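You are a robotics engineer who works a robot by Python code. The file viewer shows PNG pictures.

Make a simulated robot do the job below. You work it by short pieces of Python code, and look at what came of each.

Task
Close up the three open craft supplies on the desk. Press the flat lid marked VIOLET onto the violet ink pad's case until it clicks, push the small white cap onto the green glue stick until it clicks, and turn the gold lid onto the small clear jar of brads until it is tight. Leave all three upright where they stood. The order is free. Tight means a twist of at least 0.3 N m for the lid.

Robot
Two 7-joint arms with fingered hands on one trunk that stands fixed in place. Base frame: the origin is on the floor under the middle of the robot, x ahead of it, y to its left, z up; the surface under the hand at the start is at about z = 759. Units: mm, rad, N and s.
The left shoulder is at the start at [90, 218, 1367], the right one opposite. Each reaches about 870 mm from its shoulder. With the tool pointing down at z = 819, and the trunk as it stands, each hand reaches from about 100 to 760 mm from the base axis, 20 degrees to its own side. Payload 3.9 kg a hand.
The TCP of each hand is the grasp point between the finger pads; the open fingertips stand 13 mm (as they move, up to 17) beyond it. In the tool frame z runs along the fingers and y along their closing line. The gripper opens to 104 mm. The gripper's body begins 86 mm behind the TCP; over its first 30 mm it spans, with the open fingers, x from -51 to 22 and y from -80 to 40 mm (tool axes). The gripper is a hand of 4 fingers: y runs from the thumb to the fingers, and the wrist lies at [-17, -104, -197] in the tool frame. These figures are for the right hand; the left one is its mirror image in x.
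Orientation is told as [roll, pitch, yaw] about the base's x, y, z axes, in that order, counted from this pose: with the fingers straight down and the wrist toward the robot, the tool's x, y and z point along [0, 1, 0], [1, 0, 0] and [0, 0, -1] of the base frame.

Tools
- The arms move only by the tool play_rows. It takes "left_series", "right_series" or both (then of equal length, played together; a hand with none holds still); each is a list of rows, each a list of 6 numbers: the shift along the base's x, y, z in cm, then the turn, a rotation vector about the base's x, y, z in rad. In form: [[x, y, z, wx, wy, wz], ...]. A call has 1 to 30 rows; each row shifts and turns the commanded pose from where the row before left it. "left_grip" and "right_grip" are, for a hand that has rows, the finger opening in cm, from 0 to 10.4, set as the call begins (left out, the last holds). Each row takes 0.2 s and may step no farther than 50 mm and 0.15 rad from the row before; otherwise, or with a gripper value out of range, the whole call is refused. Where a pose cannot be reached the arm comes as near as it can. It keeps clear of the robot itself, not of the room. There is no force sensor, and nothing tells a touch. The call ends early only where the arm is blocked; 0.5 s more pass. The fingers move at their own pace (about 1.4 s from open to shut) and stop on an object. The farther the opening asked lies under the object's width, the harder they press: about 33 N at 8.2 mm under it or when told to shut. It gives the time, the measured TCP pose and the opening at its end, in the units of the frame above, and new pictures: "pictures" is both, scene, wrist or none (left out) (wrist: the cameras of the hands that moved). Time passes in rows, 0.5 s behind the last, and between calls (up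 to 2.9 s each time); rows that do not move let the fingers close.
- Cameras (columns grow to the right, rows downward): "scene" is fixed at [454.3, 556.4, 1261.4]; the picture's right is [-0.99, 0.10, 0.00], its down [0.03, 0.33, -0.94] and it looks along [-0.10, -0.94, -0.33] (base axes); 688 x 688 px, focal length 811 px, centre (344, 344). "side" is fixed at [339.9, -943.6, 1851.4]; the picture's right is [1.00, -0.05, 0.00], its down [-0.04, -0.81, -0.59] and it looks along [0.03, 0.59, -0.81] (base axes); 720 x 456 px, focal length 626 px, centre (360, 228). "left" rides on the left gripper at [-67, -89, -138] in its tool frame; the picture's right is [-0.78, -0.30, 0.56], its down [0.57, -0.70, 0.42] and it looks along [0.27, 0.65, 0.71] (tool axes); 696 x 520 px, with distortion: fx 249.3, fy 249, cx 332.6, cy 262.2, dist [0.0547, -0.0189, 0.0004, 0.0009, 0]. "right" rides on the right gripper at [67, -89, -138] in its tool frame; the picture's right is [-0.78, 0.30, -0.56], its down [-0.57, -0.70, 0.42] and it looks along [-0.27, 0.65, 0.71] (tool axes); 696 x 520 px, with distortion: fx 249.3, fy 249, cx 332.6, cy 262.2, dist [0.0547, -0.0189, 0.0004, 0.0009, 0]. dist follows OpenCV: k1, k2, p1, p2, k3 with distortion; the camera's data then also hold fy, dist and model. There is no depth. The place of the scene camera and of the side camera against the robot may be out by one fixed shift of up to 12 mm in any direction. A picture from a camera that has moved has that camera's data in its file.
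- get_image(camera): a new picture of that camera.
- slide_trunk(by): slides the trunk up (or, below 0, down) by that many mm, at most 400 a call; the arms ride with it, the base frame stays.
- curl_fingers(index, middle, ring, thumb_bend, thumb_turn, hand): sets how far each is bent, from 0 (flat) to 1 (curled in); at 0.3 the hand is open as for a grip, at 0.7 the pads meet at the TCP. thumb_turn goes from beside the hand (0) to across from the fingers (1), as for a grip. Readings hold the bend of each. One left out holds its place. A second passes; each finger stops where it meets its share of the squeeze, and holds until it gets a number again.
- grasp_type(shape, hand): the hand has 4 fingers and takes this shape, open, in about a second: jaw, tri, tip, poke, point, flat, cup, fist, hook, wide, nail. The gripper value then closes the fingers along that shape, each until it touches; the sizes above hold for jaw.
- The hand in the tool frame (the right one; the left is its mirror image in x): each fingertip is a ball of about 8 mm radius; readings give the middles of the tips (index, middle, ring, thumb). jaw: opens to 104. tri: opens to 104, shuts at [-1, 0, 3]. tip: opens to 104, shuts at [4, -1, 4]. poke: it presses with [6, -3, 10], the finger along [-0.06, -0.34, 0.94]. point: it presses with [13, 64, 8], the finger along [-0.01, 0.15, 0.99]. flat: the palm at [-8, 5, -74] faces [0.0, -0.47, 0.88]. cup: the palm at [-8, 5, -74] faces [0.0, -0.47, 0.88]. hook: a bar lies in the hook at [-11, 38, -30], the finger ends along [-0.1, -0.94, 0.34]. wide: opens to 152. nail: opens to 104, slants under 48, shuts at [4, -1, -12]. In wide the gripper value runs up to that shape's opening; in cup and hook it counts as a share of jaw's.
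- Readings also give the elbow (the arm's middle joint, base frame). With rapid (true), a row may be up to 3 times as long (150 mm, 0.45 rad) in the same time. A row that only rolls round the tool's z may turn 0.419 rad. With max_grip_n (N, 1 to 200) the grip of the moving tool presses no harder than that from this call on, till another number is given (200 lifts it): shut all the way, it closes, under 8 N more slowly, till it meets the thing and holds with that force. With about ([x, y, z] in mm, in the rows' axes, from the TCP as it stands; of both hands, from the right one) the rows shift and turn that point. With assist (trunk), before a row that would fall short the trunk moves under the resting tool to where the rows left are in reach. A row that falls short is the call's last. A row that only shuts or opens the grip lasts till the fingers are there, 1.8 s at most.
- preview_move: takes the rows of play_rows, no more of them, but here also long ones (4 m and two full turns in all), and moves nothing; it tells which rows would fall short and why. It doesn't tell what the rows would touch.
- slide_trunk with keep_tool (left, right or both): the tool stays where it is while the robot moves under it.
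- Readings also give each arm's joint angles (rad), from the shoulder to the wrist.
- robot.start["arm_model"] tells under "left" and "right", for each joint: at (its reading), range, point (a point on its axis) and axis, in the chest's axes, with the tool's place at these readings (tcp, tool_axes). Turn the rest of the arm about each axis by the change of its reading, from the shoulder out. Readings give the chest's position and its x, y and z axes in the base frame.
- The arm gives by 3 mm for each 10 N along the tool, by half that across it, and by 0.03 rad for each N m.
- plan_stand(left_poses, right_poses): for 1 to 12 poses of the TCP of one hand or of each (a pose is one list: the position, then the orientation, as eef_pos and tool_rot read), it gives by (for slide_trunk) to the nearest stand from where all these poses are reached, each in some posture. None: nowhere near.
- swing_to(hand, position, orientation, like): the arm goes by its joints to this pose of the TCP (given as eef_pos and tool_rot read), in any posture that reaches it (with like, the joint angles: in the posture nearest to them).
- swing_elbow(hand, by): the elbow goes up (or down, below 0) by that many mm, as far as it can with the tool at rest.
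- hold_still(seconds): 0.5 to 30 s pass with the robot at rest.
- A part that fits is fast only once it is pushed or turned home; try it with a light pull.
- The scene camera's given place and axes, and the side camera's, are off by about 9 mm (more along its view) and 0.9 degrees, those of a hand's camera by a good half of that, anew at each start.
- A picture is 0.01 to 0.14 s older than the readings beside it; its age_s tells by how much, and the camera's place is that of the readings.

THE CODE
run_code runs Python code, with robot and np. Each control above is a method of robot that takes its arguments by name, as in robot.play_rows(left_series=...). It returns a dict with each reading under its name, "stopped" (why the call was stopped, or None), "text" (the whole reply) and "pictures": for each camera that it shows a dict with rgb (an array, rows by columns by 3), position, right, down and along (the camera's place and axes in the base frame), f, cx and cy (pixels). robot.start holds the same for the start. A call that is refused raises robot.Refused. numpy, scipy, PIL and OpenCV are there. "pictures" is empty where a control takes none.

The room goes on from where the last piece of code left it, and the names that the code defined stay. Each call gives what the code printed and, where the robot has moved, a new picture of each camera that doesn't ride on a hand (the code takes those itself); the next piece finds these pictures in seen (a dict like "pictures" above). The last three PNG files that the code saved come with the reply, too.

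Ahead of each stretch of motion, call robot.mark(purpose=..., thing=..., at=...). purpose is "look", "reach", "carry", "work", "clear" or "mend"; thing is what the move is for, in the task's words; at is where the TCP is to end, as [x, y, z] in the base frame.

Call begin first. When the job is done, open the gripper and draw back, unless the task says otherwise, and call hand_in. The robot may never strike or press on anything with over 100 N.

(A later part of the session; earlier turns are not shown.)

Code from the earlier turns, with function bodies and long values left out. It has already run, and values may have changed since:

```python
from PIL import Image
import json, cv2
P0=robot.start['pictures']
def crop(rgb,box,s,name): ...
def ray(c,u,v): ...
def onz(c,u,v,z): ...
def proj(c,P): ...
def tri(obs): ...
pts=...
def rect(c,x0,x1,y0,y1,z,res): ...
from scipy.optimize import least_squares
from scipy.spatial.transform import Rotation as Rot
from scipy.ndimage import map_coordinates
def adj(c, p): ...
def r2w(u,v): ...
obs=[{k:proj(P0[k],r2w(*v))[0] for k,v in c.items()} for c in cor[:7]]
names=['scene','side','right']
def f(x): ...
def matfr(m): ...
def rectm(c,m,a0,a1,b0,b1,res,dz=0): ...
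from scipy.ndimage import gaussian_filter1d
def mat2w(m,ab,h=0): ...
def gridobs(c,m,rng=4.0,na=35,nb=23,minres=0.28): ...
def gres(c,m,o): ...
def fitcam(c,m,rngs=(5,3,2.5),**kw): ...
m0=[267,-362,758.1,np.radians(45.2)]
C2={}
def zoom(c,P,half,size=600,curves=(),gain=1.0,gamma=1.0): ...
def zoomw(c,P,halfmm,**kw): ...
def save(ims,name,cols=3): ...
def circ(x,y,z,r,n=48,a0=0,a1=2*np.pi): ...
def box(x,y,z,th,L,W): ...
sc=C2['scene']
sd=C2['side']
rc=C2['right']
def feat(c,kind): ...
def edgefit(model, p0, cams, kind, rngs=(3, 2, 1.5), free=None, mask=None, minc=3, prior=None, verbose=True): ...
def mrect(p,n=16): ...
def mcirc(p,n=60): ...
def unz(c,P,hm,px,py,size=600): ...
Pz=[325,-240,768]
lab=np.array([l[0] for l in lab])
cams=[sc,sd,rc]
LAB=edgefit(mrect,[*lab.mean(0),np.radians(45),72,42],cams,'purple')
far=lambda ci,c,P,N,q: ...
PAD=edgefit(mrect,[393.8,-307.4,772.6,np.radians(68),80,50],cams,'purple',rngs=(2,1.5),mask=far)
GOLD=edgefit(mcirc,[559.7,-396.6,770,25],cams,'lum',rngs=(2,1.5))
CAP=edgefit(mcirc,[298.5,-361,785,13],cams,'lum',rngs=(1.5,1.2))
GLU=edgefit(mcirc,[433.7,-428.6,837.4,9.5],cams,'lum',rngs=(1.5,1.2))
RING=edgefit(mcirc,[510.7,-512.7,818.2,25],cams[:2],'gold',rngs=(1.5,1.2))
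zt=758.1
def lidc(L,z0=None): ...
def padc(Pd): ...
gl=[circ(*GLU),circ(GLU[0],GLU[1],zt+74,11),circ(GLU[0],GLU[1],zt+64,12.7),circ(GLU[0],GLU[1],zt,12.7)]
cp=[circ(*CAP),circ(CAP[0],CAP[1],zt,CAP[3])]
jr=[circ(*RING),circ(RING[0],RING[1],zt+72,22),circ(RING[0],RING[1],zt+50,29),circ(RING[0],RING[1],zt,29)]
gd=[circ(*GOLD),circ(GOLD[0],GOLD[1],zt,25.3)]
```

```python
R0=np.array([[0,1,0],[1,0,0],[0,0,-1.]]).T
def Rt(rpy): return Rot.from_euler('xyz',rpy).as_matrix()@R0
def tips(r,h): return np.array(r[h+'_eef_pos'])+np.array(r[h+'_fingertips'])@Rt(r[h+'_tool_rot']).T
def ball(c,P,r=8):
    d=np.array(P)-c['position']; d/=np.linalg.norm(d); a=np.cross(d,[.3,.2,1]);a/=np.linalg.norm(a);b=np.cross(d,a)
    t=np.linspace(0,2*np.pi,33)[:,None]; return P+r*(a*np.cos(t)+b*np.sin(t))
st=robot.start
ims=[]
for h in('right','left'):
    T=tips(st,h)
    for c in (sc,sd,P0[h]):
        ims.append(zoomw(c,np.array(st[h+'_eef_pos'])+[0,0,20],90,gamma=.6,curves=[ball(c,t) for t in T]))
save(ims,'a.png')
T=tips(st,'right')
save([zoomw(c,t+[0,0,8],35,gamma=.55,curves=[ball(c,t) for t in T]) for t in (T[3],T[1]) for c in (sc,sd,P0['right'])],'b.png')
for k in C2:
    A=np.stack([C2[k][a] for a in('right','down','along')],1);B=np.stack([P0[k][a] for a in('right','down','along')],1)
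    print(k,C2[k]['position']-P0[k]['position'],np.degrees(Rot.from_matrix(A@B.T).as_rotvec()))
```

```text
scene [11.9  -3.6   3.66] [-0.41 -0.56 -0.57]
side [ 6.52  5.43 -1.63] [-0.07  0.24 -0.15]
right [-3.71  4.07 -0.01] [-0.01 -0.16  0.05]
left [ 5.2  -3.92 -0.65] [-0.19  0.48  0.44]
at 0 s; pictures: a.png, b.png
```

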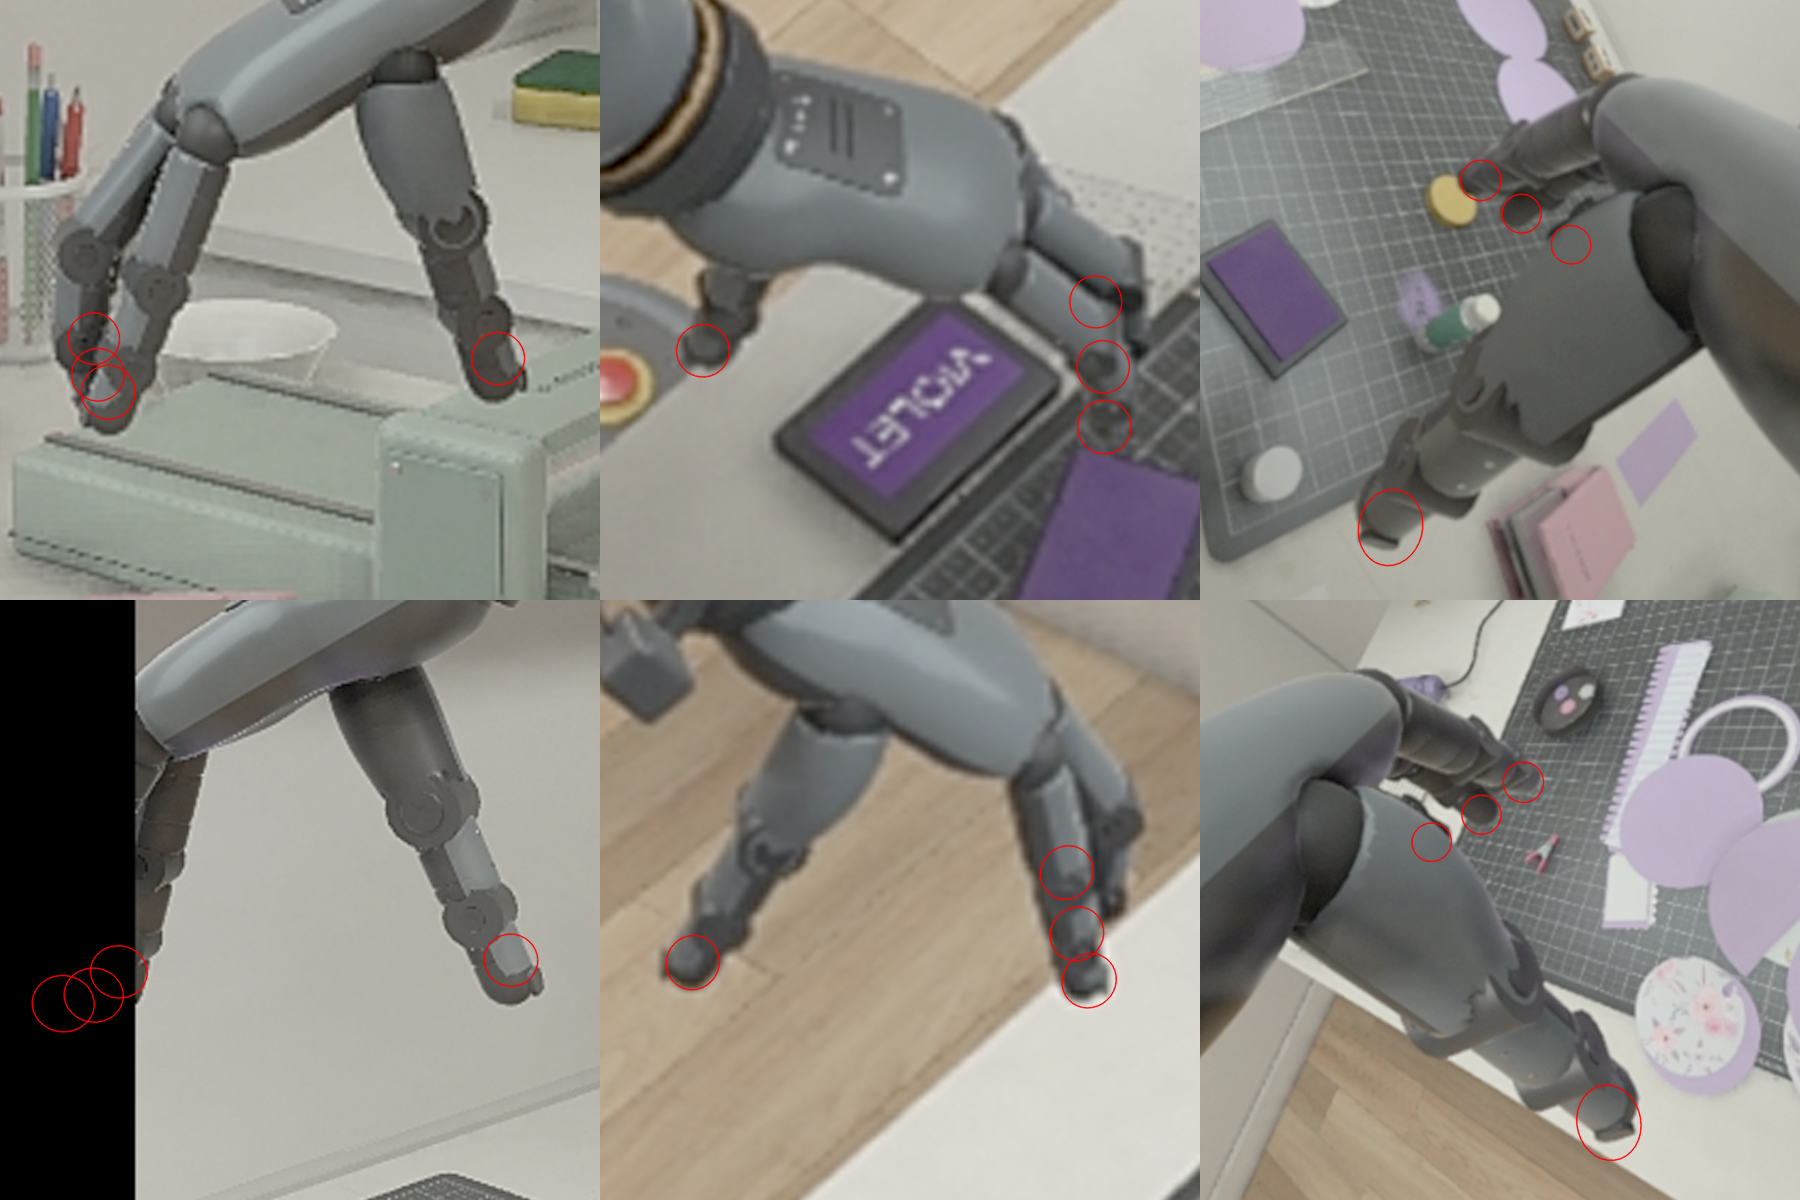

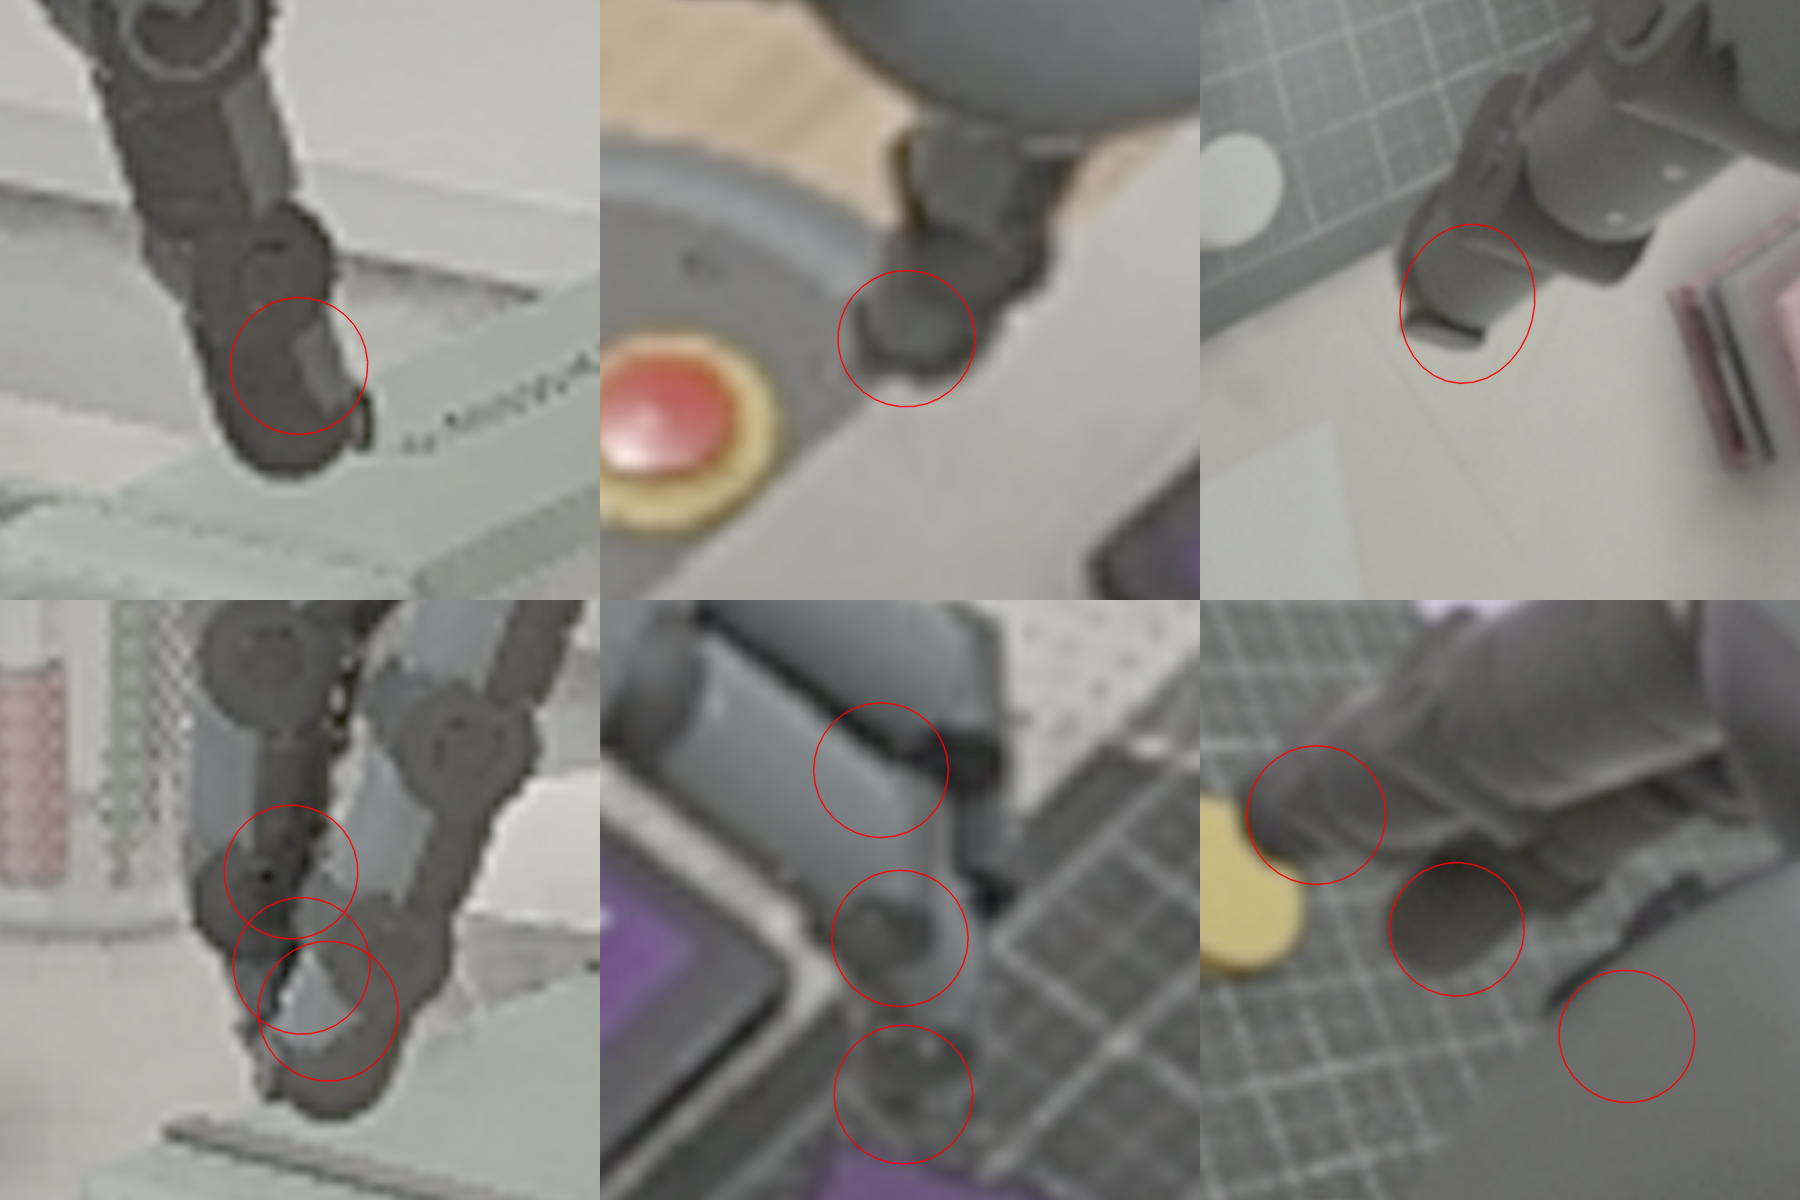

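```python
TR=tips(st,'right');TL=tips(st,'left')
save([zoomw(c,t,20,gamma=.55) for c in (sc,sd) for t in (TR[3],TR[2],TL[3])],'a.png')
save([zoomw(sd,t,20,gamma=.55) for t in (TR[0],TL[0],TL[2])],'b.png')
J=np.array([510.7,-513.6,790])
for pitch in (0,-0.5,-0.9,-1.2,-1.5):
    print(pitch,[ (robot.plan_stand(left_poses=[[*J,0,pitch,yaw]]).get('by'),) for yaw in(-1.05,-0.6)])
print(robot.plan_stand(left_poses=[[*J,0,-1.2,-1.05]]))
```

```text
0 [(None,), (None,)]
-0.5 [(None,), (None,)]
-0.9 [(None,), (None,)]
-1.2 [(None,), (None,)]
-1.5 [(None,), (None,)]
{'stopped': None, 'text': 'by: None', 'by': None, 'pictures': {}}
at 0 s; pictures: scene, side, a.png, b.png
```

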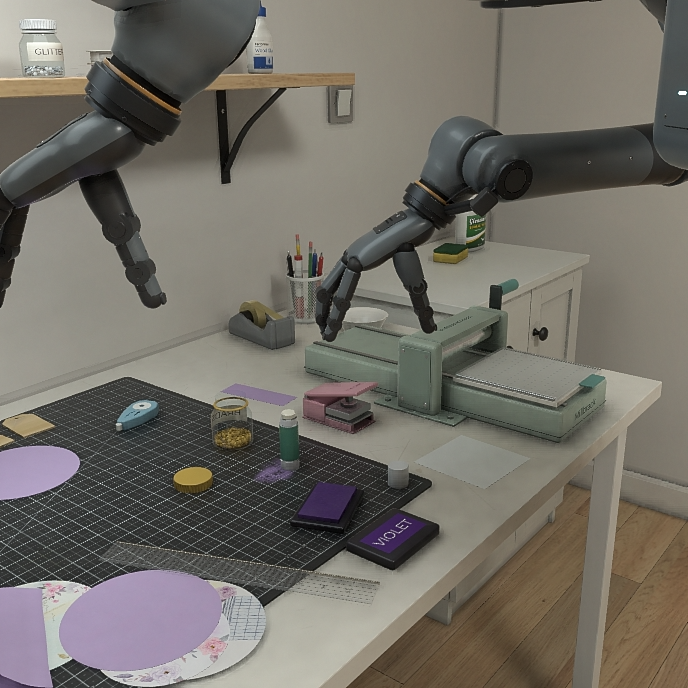

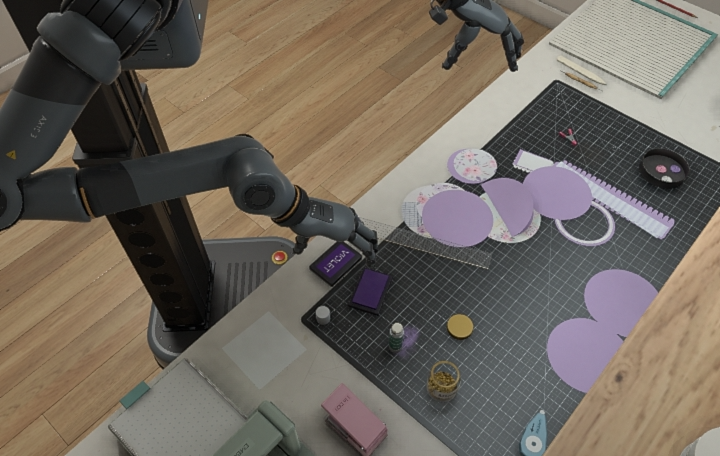

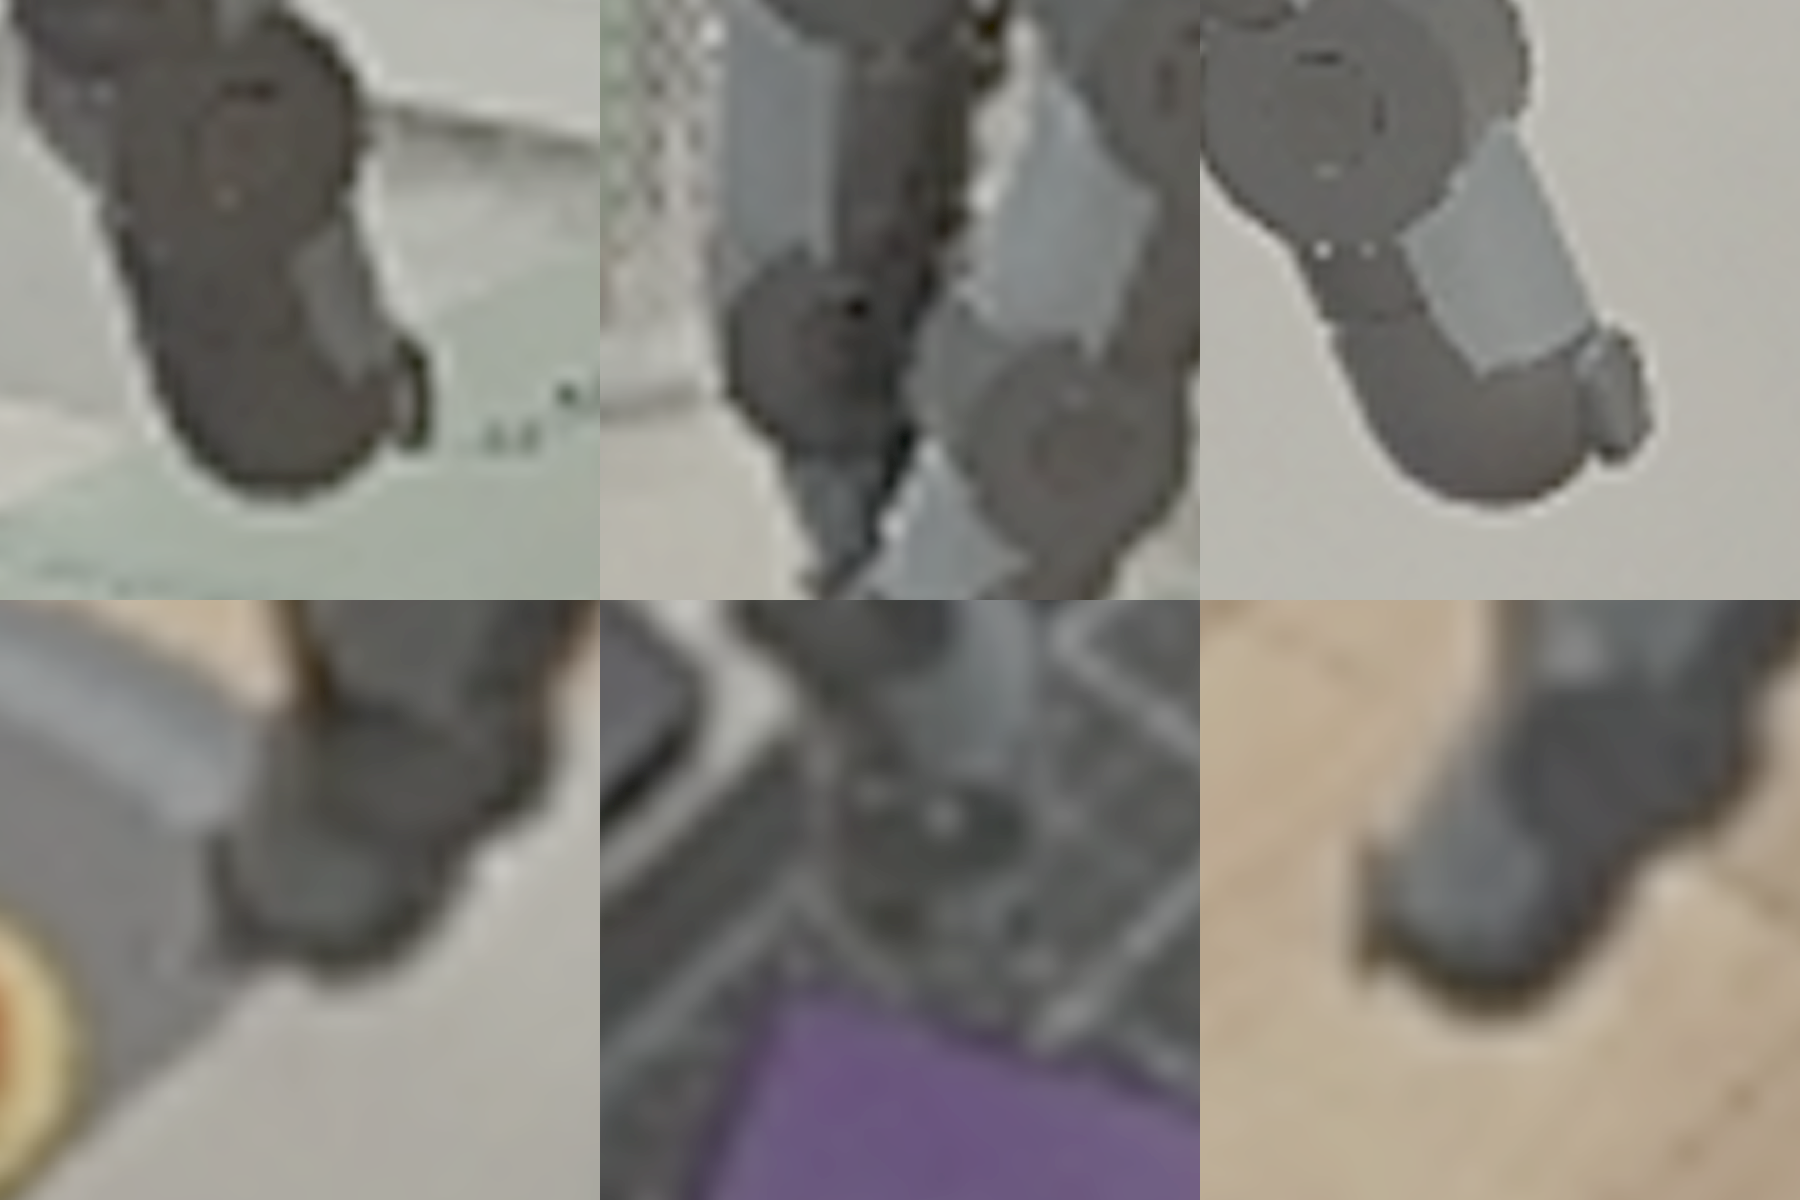

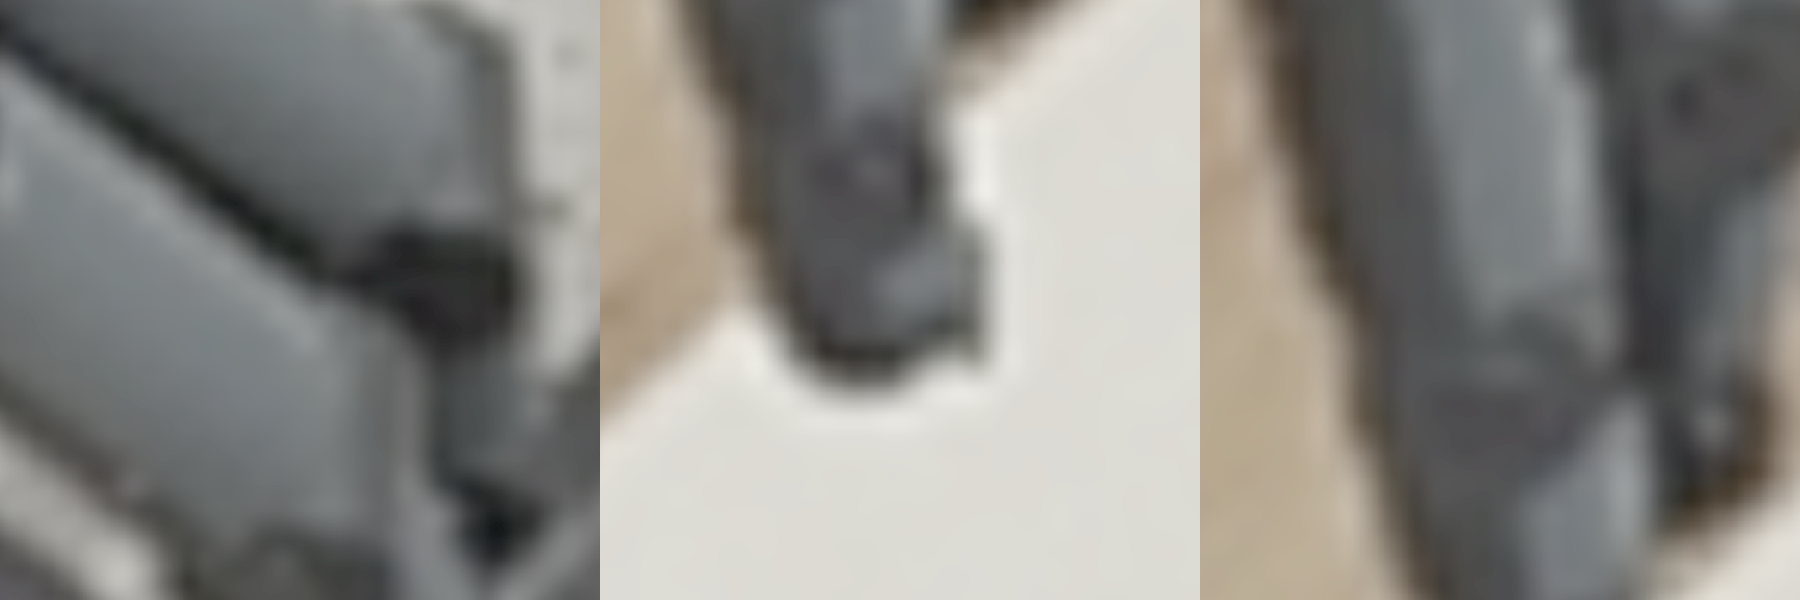

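```python
a=tri([unz(sc,TR[3],20,283,383),unz(sd,TR[3],20,333,262)]);print(a,a[0]-TR[3])
b=tri([unz(sc,TL[3],20,297,390),unz(sd,TL[3],20,287,302)]);print(b,b[0]-TL[3])
AM=st['arm_model']
def fk(h,q,chest=(0.7,0,1351.2),full=False):
    m=AM[h]; R=np.eye(3); t=np.zeros(3); pts=[];axs=[]
    for i in range(7):
        p=np.array(m['point'][i]); a=np.array(m['axis'][i]); a=a/np.linalg.norm(a)
        pts.append(R@p+t+chest); axs.append(R@a)
        Ri=Rot.from_rotvec(a*(q[i]-m['at'][i])).as_matrix()
        t=t+R@(p-Ri@p); R=R@Ri
    P=R@np.array(m['tcp'])+t+chest; RR=R@np.array(m['tool_axes']).T
    return (P,RR,np.array(pts),np.array(axs)) if full else (P,RR)
def ik(h,P,R,q0,chest=(0.7,0,1351.2),w=0.02,marg=0.08):
    rg=np.array(AM[h]['range']); lo=rg[:,0]+marg; hi=rg[:,1]-marg; q0=np.clip(q0,lo+1e-4,hi-1e-4)
    def f(q):
        p,r=fk(h,q,chest); return np.r_[p-P,200*Rot.from_matrix(r@R.T).as_rotvec(),w*10*(q-q0)]
    s=least_squares(f,q0,bounds=(lo,hi)); return s.x,np.linalg.norm(s.fun[:6])
qR=np.array(st['right_joint angles']);qL=np.array(st['left_joint angles'])
print(fk('right',qR),fk('left',qL))
# yaw range of the right hand over the jar
for dz in (0,-100,-200,-300):
    ch=(0.7,0,1351.2+dz); q,_=ik('right',[511,-514,835],Rt([0,0,0]),qR,ch); qq=q; out=[]
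    for sgn in(1,-1):
        q=qq
        for y in range(0,260,10):
            q2,e=ik('right',[511,-514,835],Rt([0,0,np.radians(sgn*y)]),q,ch)
            if e>1: break
            q=q2
        out.append((sgn*(y-10),q.round(2),fk('right',q,ch,True)[2][3].round(0)))
    print(dz,out)
```

```text
(array([ 267.13, -343.98,  974.23]), [0.2, 0.2]) [ 2.03  5.55 -3.93]
(array([ 544.18,  -43.95, 1103.92]), [0.2, 0.2]) [ 0.18  5.39 -4.68]
(array([ 326.43, -348.6 ,  978.88]), array([[-0.,  1., -0.],
       [ 1.,  0.,  0.],
       [ 0., -0., -1.]])) (array([ 604.91,  -49.94, 1109.55]), array([[-0.,  1.,  0.],
       [ 1.,  0.,  0.],
       [ 0.,  0., -1.]]))
0 [(60, array([ 0.52,  0.78, -0.12,  0.55,  1.49, -1.3 , -1.73]), array([ 235., -408., 1192.])), (-150, array([ 0.92,  0.59, -1.58,  0.36,  1.52, -1.47,  2.63]), array([ 314., -323., 1210.]))]
-100 [(90, array([ 0.63,  0.88, -0.21,  0.66,  1.49, -1.7 , -1.97]), array([ 251., -422., 1128.])), (-180, array([ 0.93,  0.55, -0.2 ,  0.27,  0.44, -1.9 ,  2.83]), array([ 331., -326., 1141.]))]
-200 [(160, array([ 1.11,  1.08, -1.32,  0.81,  1.88, -1.93, -2.85]), array([ 295., -422., 1128.])), (-200, array([ 1.32,  0.51,  2.28,  0.31, -2.01, -1.93,  2.9 ]), array([ 355., -324., 1106.]))]
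-300 [(160, array([ 1.55,  1.19, -1.9 ,  0.92,  2.25, -1.93, -2.87]), array([ 294., -420., 1118.])), (-160, array([ 1.84,  1.21, -2.31,  1.3 ,  2.08, -1.7 ,  2.92]), array([ 284., -410., 1171.]))]
at 0 s; pictures: none, as the robot has not moved
```

```python
from scipy.interpolate import PchipInterpolator
FB=np.array([-1.6,-5.5,4.2,-0.002]); PIV=np.array([350,-330,0.])
def toB(P,fb=None):
    fb=FB if fb is None else fb
    return (np.array(P,float)-PIV)@Rot.from_rotvec([0,0,fb[3]]).as_matrix().T+PIV+fb[:3]
def toF(P,fb=None):
    fb=FB if fb is None else fb
    return (np.array(P,float)-PIV-fb[:3])@Rot.from_rotvec([0,0,fb[3]]).as_matrix()+PIV
CMD={h:[np.array(st[h+'_eef_pos'],float),Rt([0,0,0])] for h in('left','right')}
def mkrows(h,wps,v=35,w=0.13,n=None,start=None):
    P,R=CMD[h] if start is None else start
    X=[np.r_[P,0,0,0]]
    for p,r in wps:
        rv=Rot.from_matrix(r@R.T).as_rotvec() if np.shape(r)==(3,3) else np.array(r,float)
        X.append(np.r_[p,rv])
    X=np.array(X); d=np.diff(X,axis=0)
    seg=np.maximum(np.maximum(np.linalg.norm(d[:,:3],axis=1)/v,np.linalg.norm(d[:,3:],axis=1)/w),1e-3)
    if len(X)>2: seg=seg**0.75*np.sum(seg)/np.sum(seg**0.75)
    s=np.r_[0,np.cumsum(seg)]; f=PchipInterpolator(s,X)
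    N=n or max(1,int(np.ceil(s[-1]*1.25)))
    while True:
        t=np.linspace(0,1,N+1); u=0.5*t+0.5*(3*t*t-2*t**3)
        Y=f(u*s[-1]); Rs=Rot.from_rotvec(Y[:,3:])
        rows=np.hstack([np.diff(Y[:,:3],axis=0)/10,(Rs[1:]*Rs[:-1].inv()).as_rotvec()])
        if n or (np.linalg.norm(rows[:,:3],axis=1).max()<=min(4.9,v*.125) and np.linalg.norm(rows[:,3:],axis=1).max()<=max(0.149,w*1.15)): break
        N+=1
    return rows
LOG=[]
def show(r,hs=('right',)):
    print('t',r['time'],'stopped',r['stopped'])
    for h in hs:
        P=np.array(r[h+'_eef_pos']); e=Rot.from_matrix(Rt(r[h+'_tool_rot'])@CMD[h][1].T).as_rotvec()
        print(h,P,r[h+'_tool_rot'],'err',P-CMD[h][0],np.round(e,4).tolist(),'gap',r[h+'_finger_gap'],'\n  tips',r[h+'_fingertips'],'\n  q',r[h+'_joint angles'],'elbow',r[h+'_elbow'],'chest',r['chest position'])
def play(right=None,left=None,pics='both',**kw):
    global last
    a={}
    if right is not None: a['right_series']=np.array(right,float).tolist()
    if left is not None: a['left_series']=np.array(left,float).tolist()
    r=robot.play_rows(pictures=pics,**a,**kw)
    hs=[]
    for h,rows in(('right',right),('left',left)):
        if rows is None: continue
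        hs.append(h)
        for x in np.array(rows,float):
            CMD[h][0]=CMD[h][0]+10*x[:3]; CMD[h][1]=Rot.from_rotvec(x[3:]).as_matrix()@CMD[h][1]
    show(r,hs); LOG.append(r); last=r
    if r['stopped']: print(r['text'])
    return r
yawL=LAB[3]+FB[3]-np.pi/2
PL=toB(LAB[:3]); print(PL,np.degrees(yawL))
pre=PL+[0,0,55]
rows=mkrows('right',[(pre,Rt([0,0,yawL]))])
print(len(rows),robot.preview_move(right_series=rows.tolist())['text'])
robot.mark(purpose='reach',thing='flat lid marked VIOLET',at=(PL+[0,0,6]).round(1).tolist())
r=robot.grasp_type(shape='tri',hand='right'); show(r)
r=play(right=rows,right_grip=7.4)
crop(r['pictures']['right']['rgb'],(0,0,696,520),2,'a.png')
```

```text
[ 324.52 -240.74  771.52] -44.780384597111464
8 every row is in reach
right fingertips at the last pose, as now bent (base frame): [[375.0, -274.0, 824.0], [359.0, -291.0, 823.0], [342.0, -307.0, 827.0], [282.0, -199.0, 826.0]]
t 0.9 stopped None
right [ 326.  -348.9  979.4] [0.0, 0.001, 0.0] err [-0.1 -0.1  0. ] [0.0, 0.001, 0.0] gap 103.6 
  tips [[11.7, 59.5, 2.3], [-11.2, 60.4, 4.0], [-29.2, -6.9, -50.4], [-0.6, -61.0, 1.3]] 
  q [-0.848, 0.679, 0.052, 2.496, 0.374, -0.92, 0.342] elbow [-125.5, -382.8, 1199.6] chest [0.6, -0.0, 1351.2]
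t 3.0 stopped None
right [ 324.7 -240.6  827.6] [-0.006, -0.004, -0.78] err [0.18 0.14 1.08] [-0.0071, 0.0014, 0.0016] gap 76.4 
  tips [[10.6, 43.8, 4.2], [-10.0, 45.3, 3.9], [-30.1, -7.1, -54.5], [-0.1, -44.4, 3.0]] 
  q [-0.613, 0.215, -0.506, 1.939, -0.735, -1.119, 1.401] elbow [-87.1, -261.2, 1107.4] chest [0.8, -0.1, 1351.7]
at 3 s; pictures: scene, side, a.png
```

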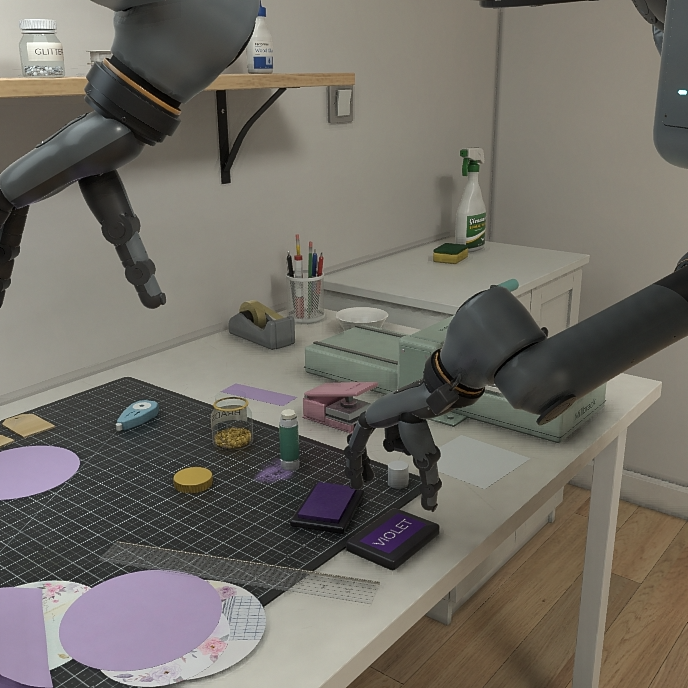

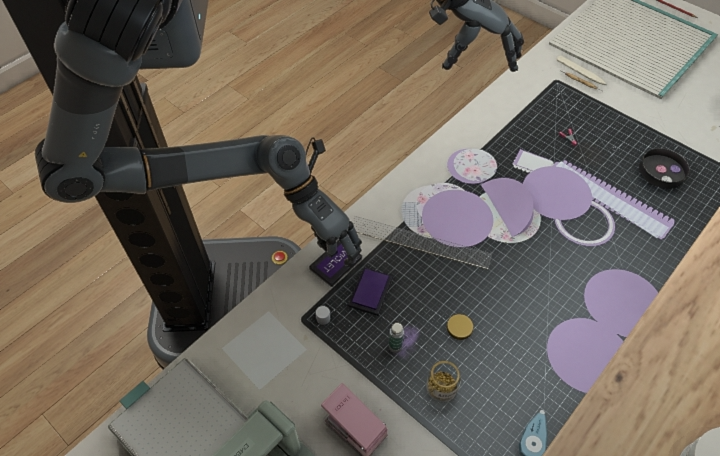

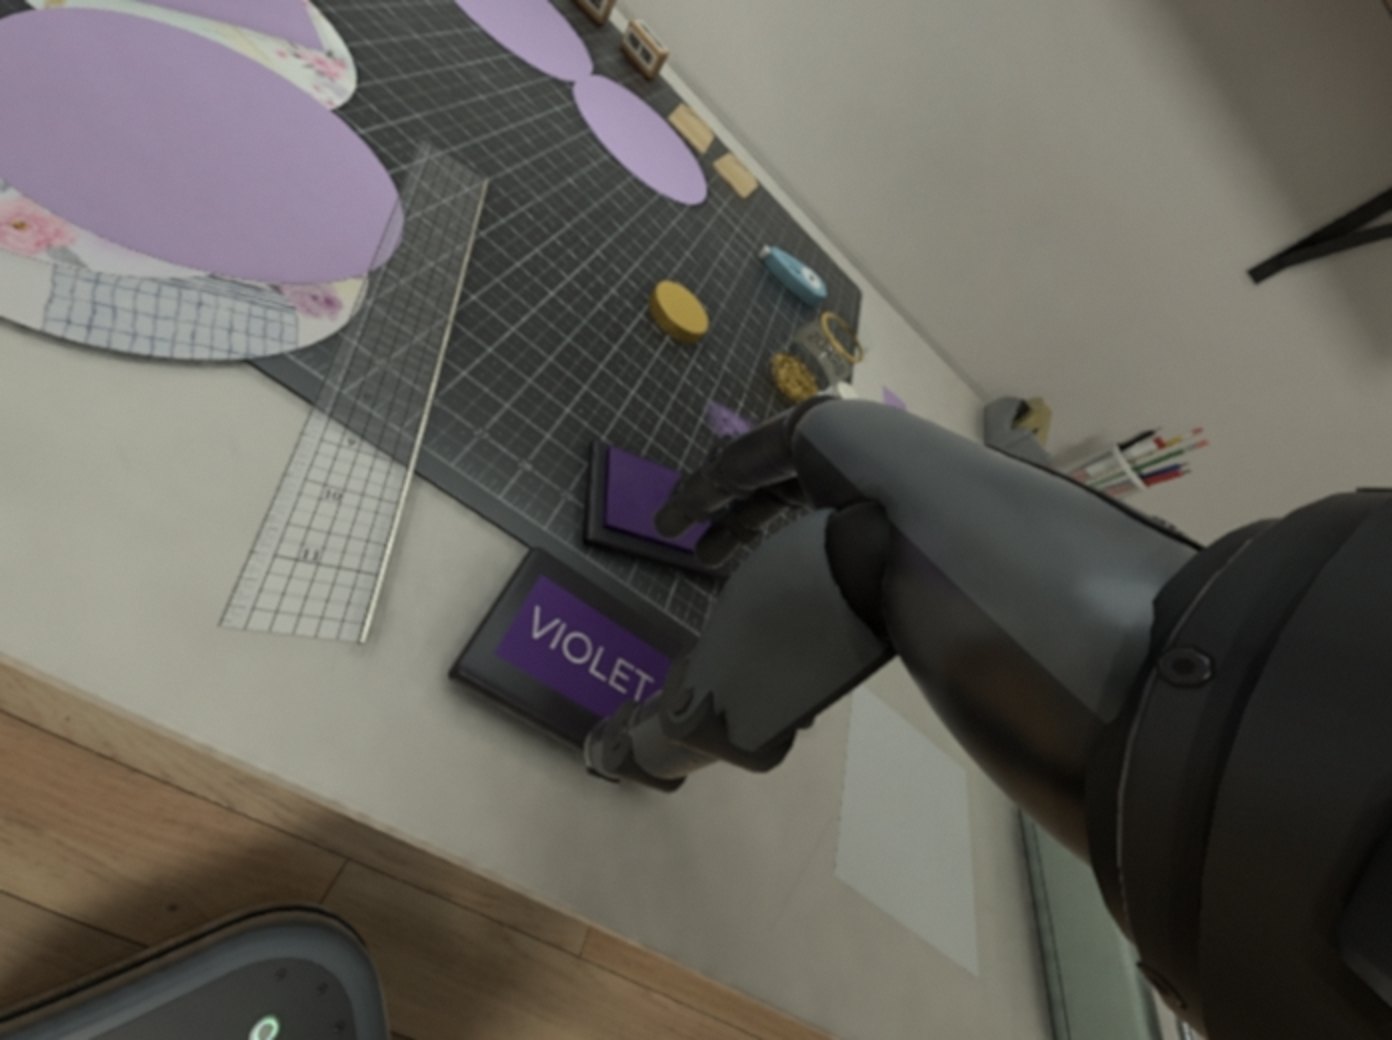

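```python
def camR(c):
    R=np.stack([c['right'],c['down'],c['along']],1); U,_,Vt=np.linalg.svd(R); return U@Vt
def setpose(c,P,R):
    d=dict(c); d['position']=np.array(P,float); d['right'],d['down'],d['along']=np.array(R).T; return d
def camF(c,fb=None):
    fb=FB if fb is None else fb
    return setpose(c,toF(c['position'],fb),Rot.from_rotvec([0,0,-fb[3]]).as_matrix()@camR(c))
def fixed(k,pic=None):
    d=dict(C2[k]); d['rgb']=(robot.get_image(camera=k)['pictures'][k] if pic is None else pic)['rgb']; return d
MNT={'right':np.zeros(6),'left':np.zeros(6)}
HE={'right':[(P0['right'],C2['right'])],'left':[(P0['left'],C2['left'])]}
TIPOBS=[(a[0],TR[3]),(b[0],TL[3])]
def solveHE():
    global FB
    def f(x):
        fb=x[:4]; r=[]
        for i,h in enumerate(('right','left')):
            mt=x[4+6*i:10+6*i]; r+=list(mt/[4,4,4,.007,.007,.007])
            for given,fit in HE[h]:
                c=camF(adj(given,mt),fb)
                r+=list((c['position']-fit['position'])/0.45)+list(Rot.from_matrix(camR(c)@camR(fit).T).as_rotvec()/0.002)
        for pf,pb in TIPOBS: r+=list((toB(pf,fb)-pb)/0.8)
        return np.array(r)
    s=least_squares(f,np.r_[FB,MNT['right'],MNT['left']],x_scale='jac')
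    FB=s.x[:4].copy(); MNT['right']=s.x[4:10].copy(); MNT['left']=s.x[10:].copy()
    print('FB',FB.round(4).tolist(),'mnt',MNT['right'].round(4).tolist(),'cost',round(s.cost,1),len(s.fun))
    return s
def wrist(h='right',add=True,pic=None):
    g=robot.get_image(camera=h)['pictures'][h] if pic is None else pic
    c0=camF(adj(g,MNT[h])); c,o=fitcam(c0,m0,rngs=(4,3,2.5))
    print(h,'cam fit-pred',c['position']-c0['position'],Rot.from_matrix(camR(c)@camR(c0).T).as_rotvec().round(4).tolist())
    if add: HE[h].append((g,c))
    return c
solveHE()
g=robot.get_image(camera='right'); print(g['text'][:600], g['pictures']['right']['position'], last['pictures']['right']['position'])
wc=wrist(); s=solveHE(); print(s.fun)
s1,s2=fixed('scene'),fixed('side')
T=toF(tips(last,'right'))
save([zoomw(c,T[3]*.5+T[0]*.5,70,gamma=.6,curves=[ball(c,t) for t in T[[0,1,3]]],size=800) for c in (s1,wc)],'a.png',2)
```

```text
FB [-1.4585, -5.1165, 4.1542, -0.0027] mnt [1.3554, 2.1639, -5.9481, 0.001, 0.0024, 0.0018] cost 7.2 30
taken [ 309.7 -130.2  965.5] [ 309.7 -130.2  965.5]
272 272 rms 0.128
right cam fit-pred [0.39 0.01 0.77] [0.0013, 0.0017, -0.0008]
FB [-1.5111, -4.9831, 4.1468, -0.0026] mnt [1.4079, 1.8542, -6.2523, -0.0, 0.0021, 0.0017] cost 8.5 36
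[ 0.35  0.46 -1.56 -0.    0.29  0.24  0.35  0.23  0.74 -0.06  0.62 -0.12 -0.3  -0.01 -0.87 -0.34 -0.44  0.21  1.   -2.42 -0.55 -1.11  0.65 -0.46
 -0.12  0.26 -0.1   0.12 -0.32 -0.19  0.6   0.98  0.27 -0.73 -0.12 -0.67]
at 3 s; pictures: a.png
```

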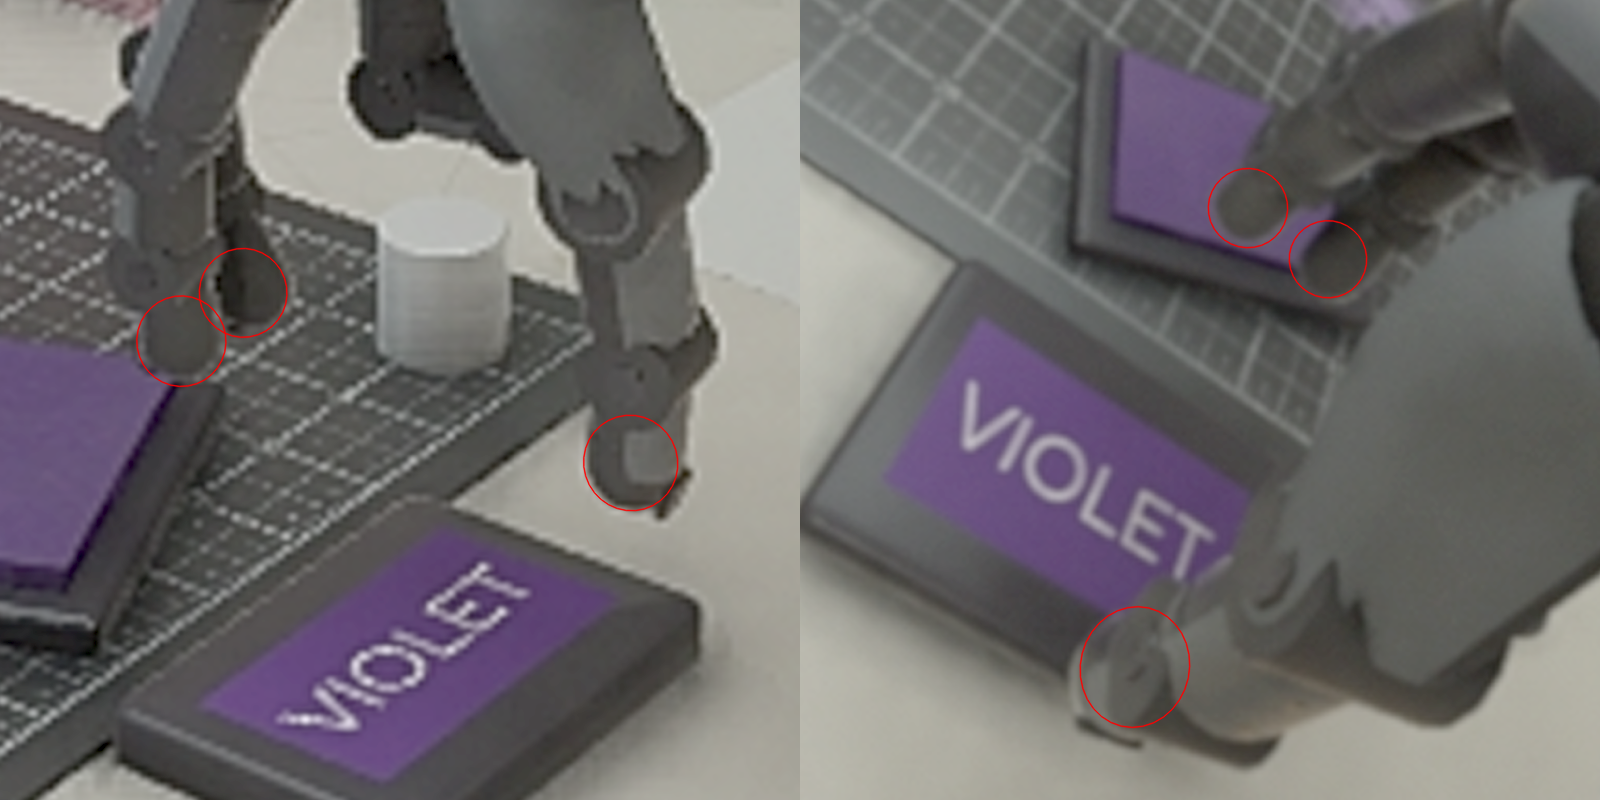

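```python
cu=[box(*LAB),box(LAB[0],LAB[1],LAB[2]-1.5,LAB[3],94,64),box(LAB[0],LAB[1],755.1,LAB[3],94,64),box(*PAD),box(PAD[0],PAD[1],zt+9,PAD[3],92,62),box(PAD[0],PAD[1],zt,PAD[3],92,62)]
c1=box(LAB[0],LAB[1],762,LAB[3],94,64); c2=box(PAD[0],PAD[1],762,PAD[3],92,62)
save([zoomw(c,P,h,gamma=.55,curves=k) for k in([],cu) for c,P,h in[(wc,c1[0],28),(wc,c2[0],28),(s1,c2[0]*.5+c1[3]*.5,30)]],'a.png')
# desk height from the paper sheet's corner and ruler
print(tri([(C2[k],*obs[3][k]) for k in names]))
```

```text
(array([ 264.39, -425.97,  755.06]), [0.2, 0.4, 0.2])
at 3 s; pictures: a.png
```

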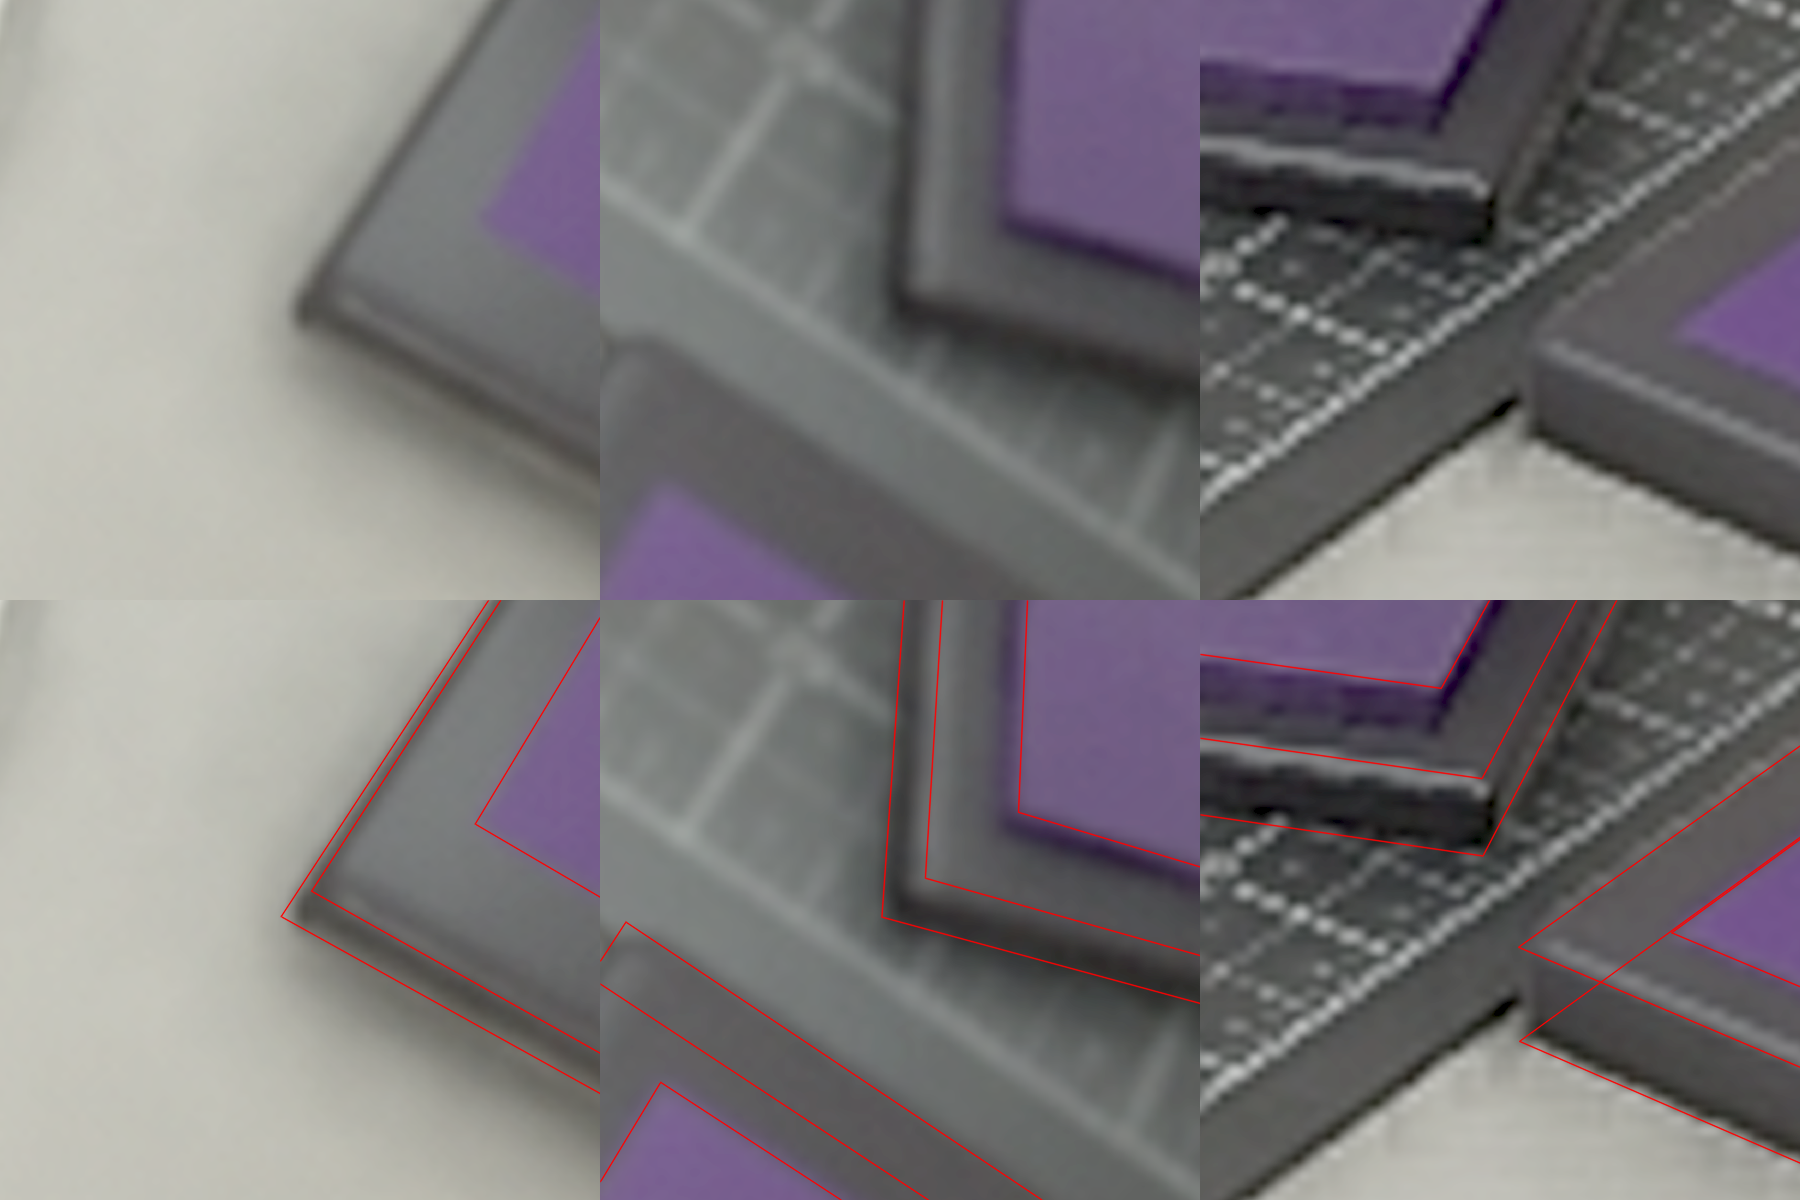

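```python
yawL=LAB[3]+FB[3]-np.pi/2
PL=toB(LAB[:3]); ey=np.array([np.cos(yawL),np.sin(yawL),0])
G1=np.r_[PL[:2],773.6]-0.7*ey; RG1=Rt([0,-0.025,yawL])
robot.mark(purpose='reach',thing='flat lid marked VIOLET',at=G1.round(1).tolist())
rows=mkrows('right',[(G1,RG1)],v=14)
r=play(right=rows)
print(tips(r,'right'))
wc=wrist(); solveHE()
s1=fixed('scene');T=toF(tips(last,'right'))
save([zoomw(c,LAB[:3],70,gamma=.6,size=800) for c in (s1,wc)],'a.png',2)
```

```text
t 4.5 stopped None
right [ 324.3 -240.7  774.8] [0.001, -0.024, -0.781] err [ 0.13 -0.98  1.2 ] [0.0014, 0.0, 0.0012] gap 76.4 
  tips [[10.6, 43.8, 4.2], [-10.0, 45.3, 3.9], [-30.1, -7.1, -54.5], [-0.1, -44.4, 3.0]] 
  q [-0.571, 0.197, -0.496, 1.728, -0.819, -0.99, 1.55] elbow [-76.4, -254.4, 1098.7] chest [0.6, -0.0, 1351.7]
[[ 362.93 -264.07  771.66]
 [ 349.49 -279.75  771.98]
 [ 297.1  -256.2   829.08]
 [ 292.76 -209.57  770.74]]
224 224 rms 0.156
right cam fit-pred [-1.67 -0.11  1.63] [-0.0005, 0.0001, 0.0009]
FB [-1.3152, -5.3411, 4.167, -0.0027] mnt [2.1761, 1.9628, -6.5136, 0.0001, 0.0021, 0.0015] cost 17.1 42
at 4 s; pictures: scene, side, a.png
```

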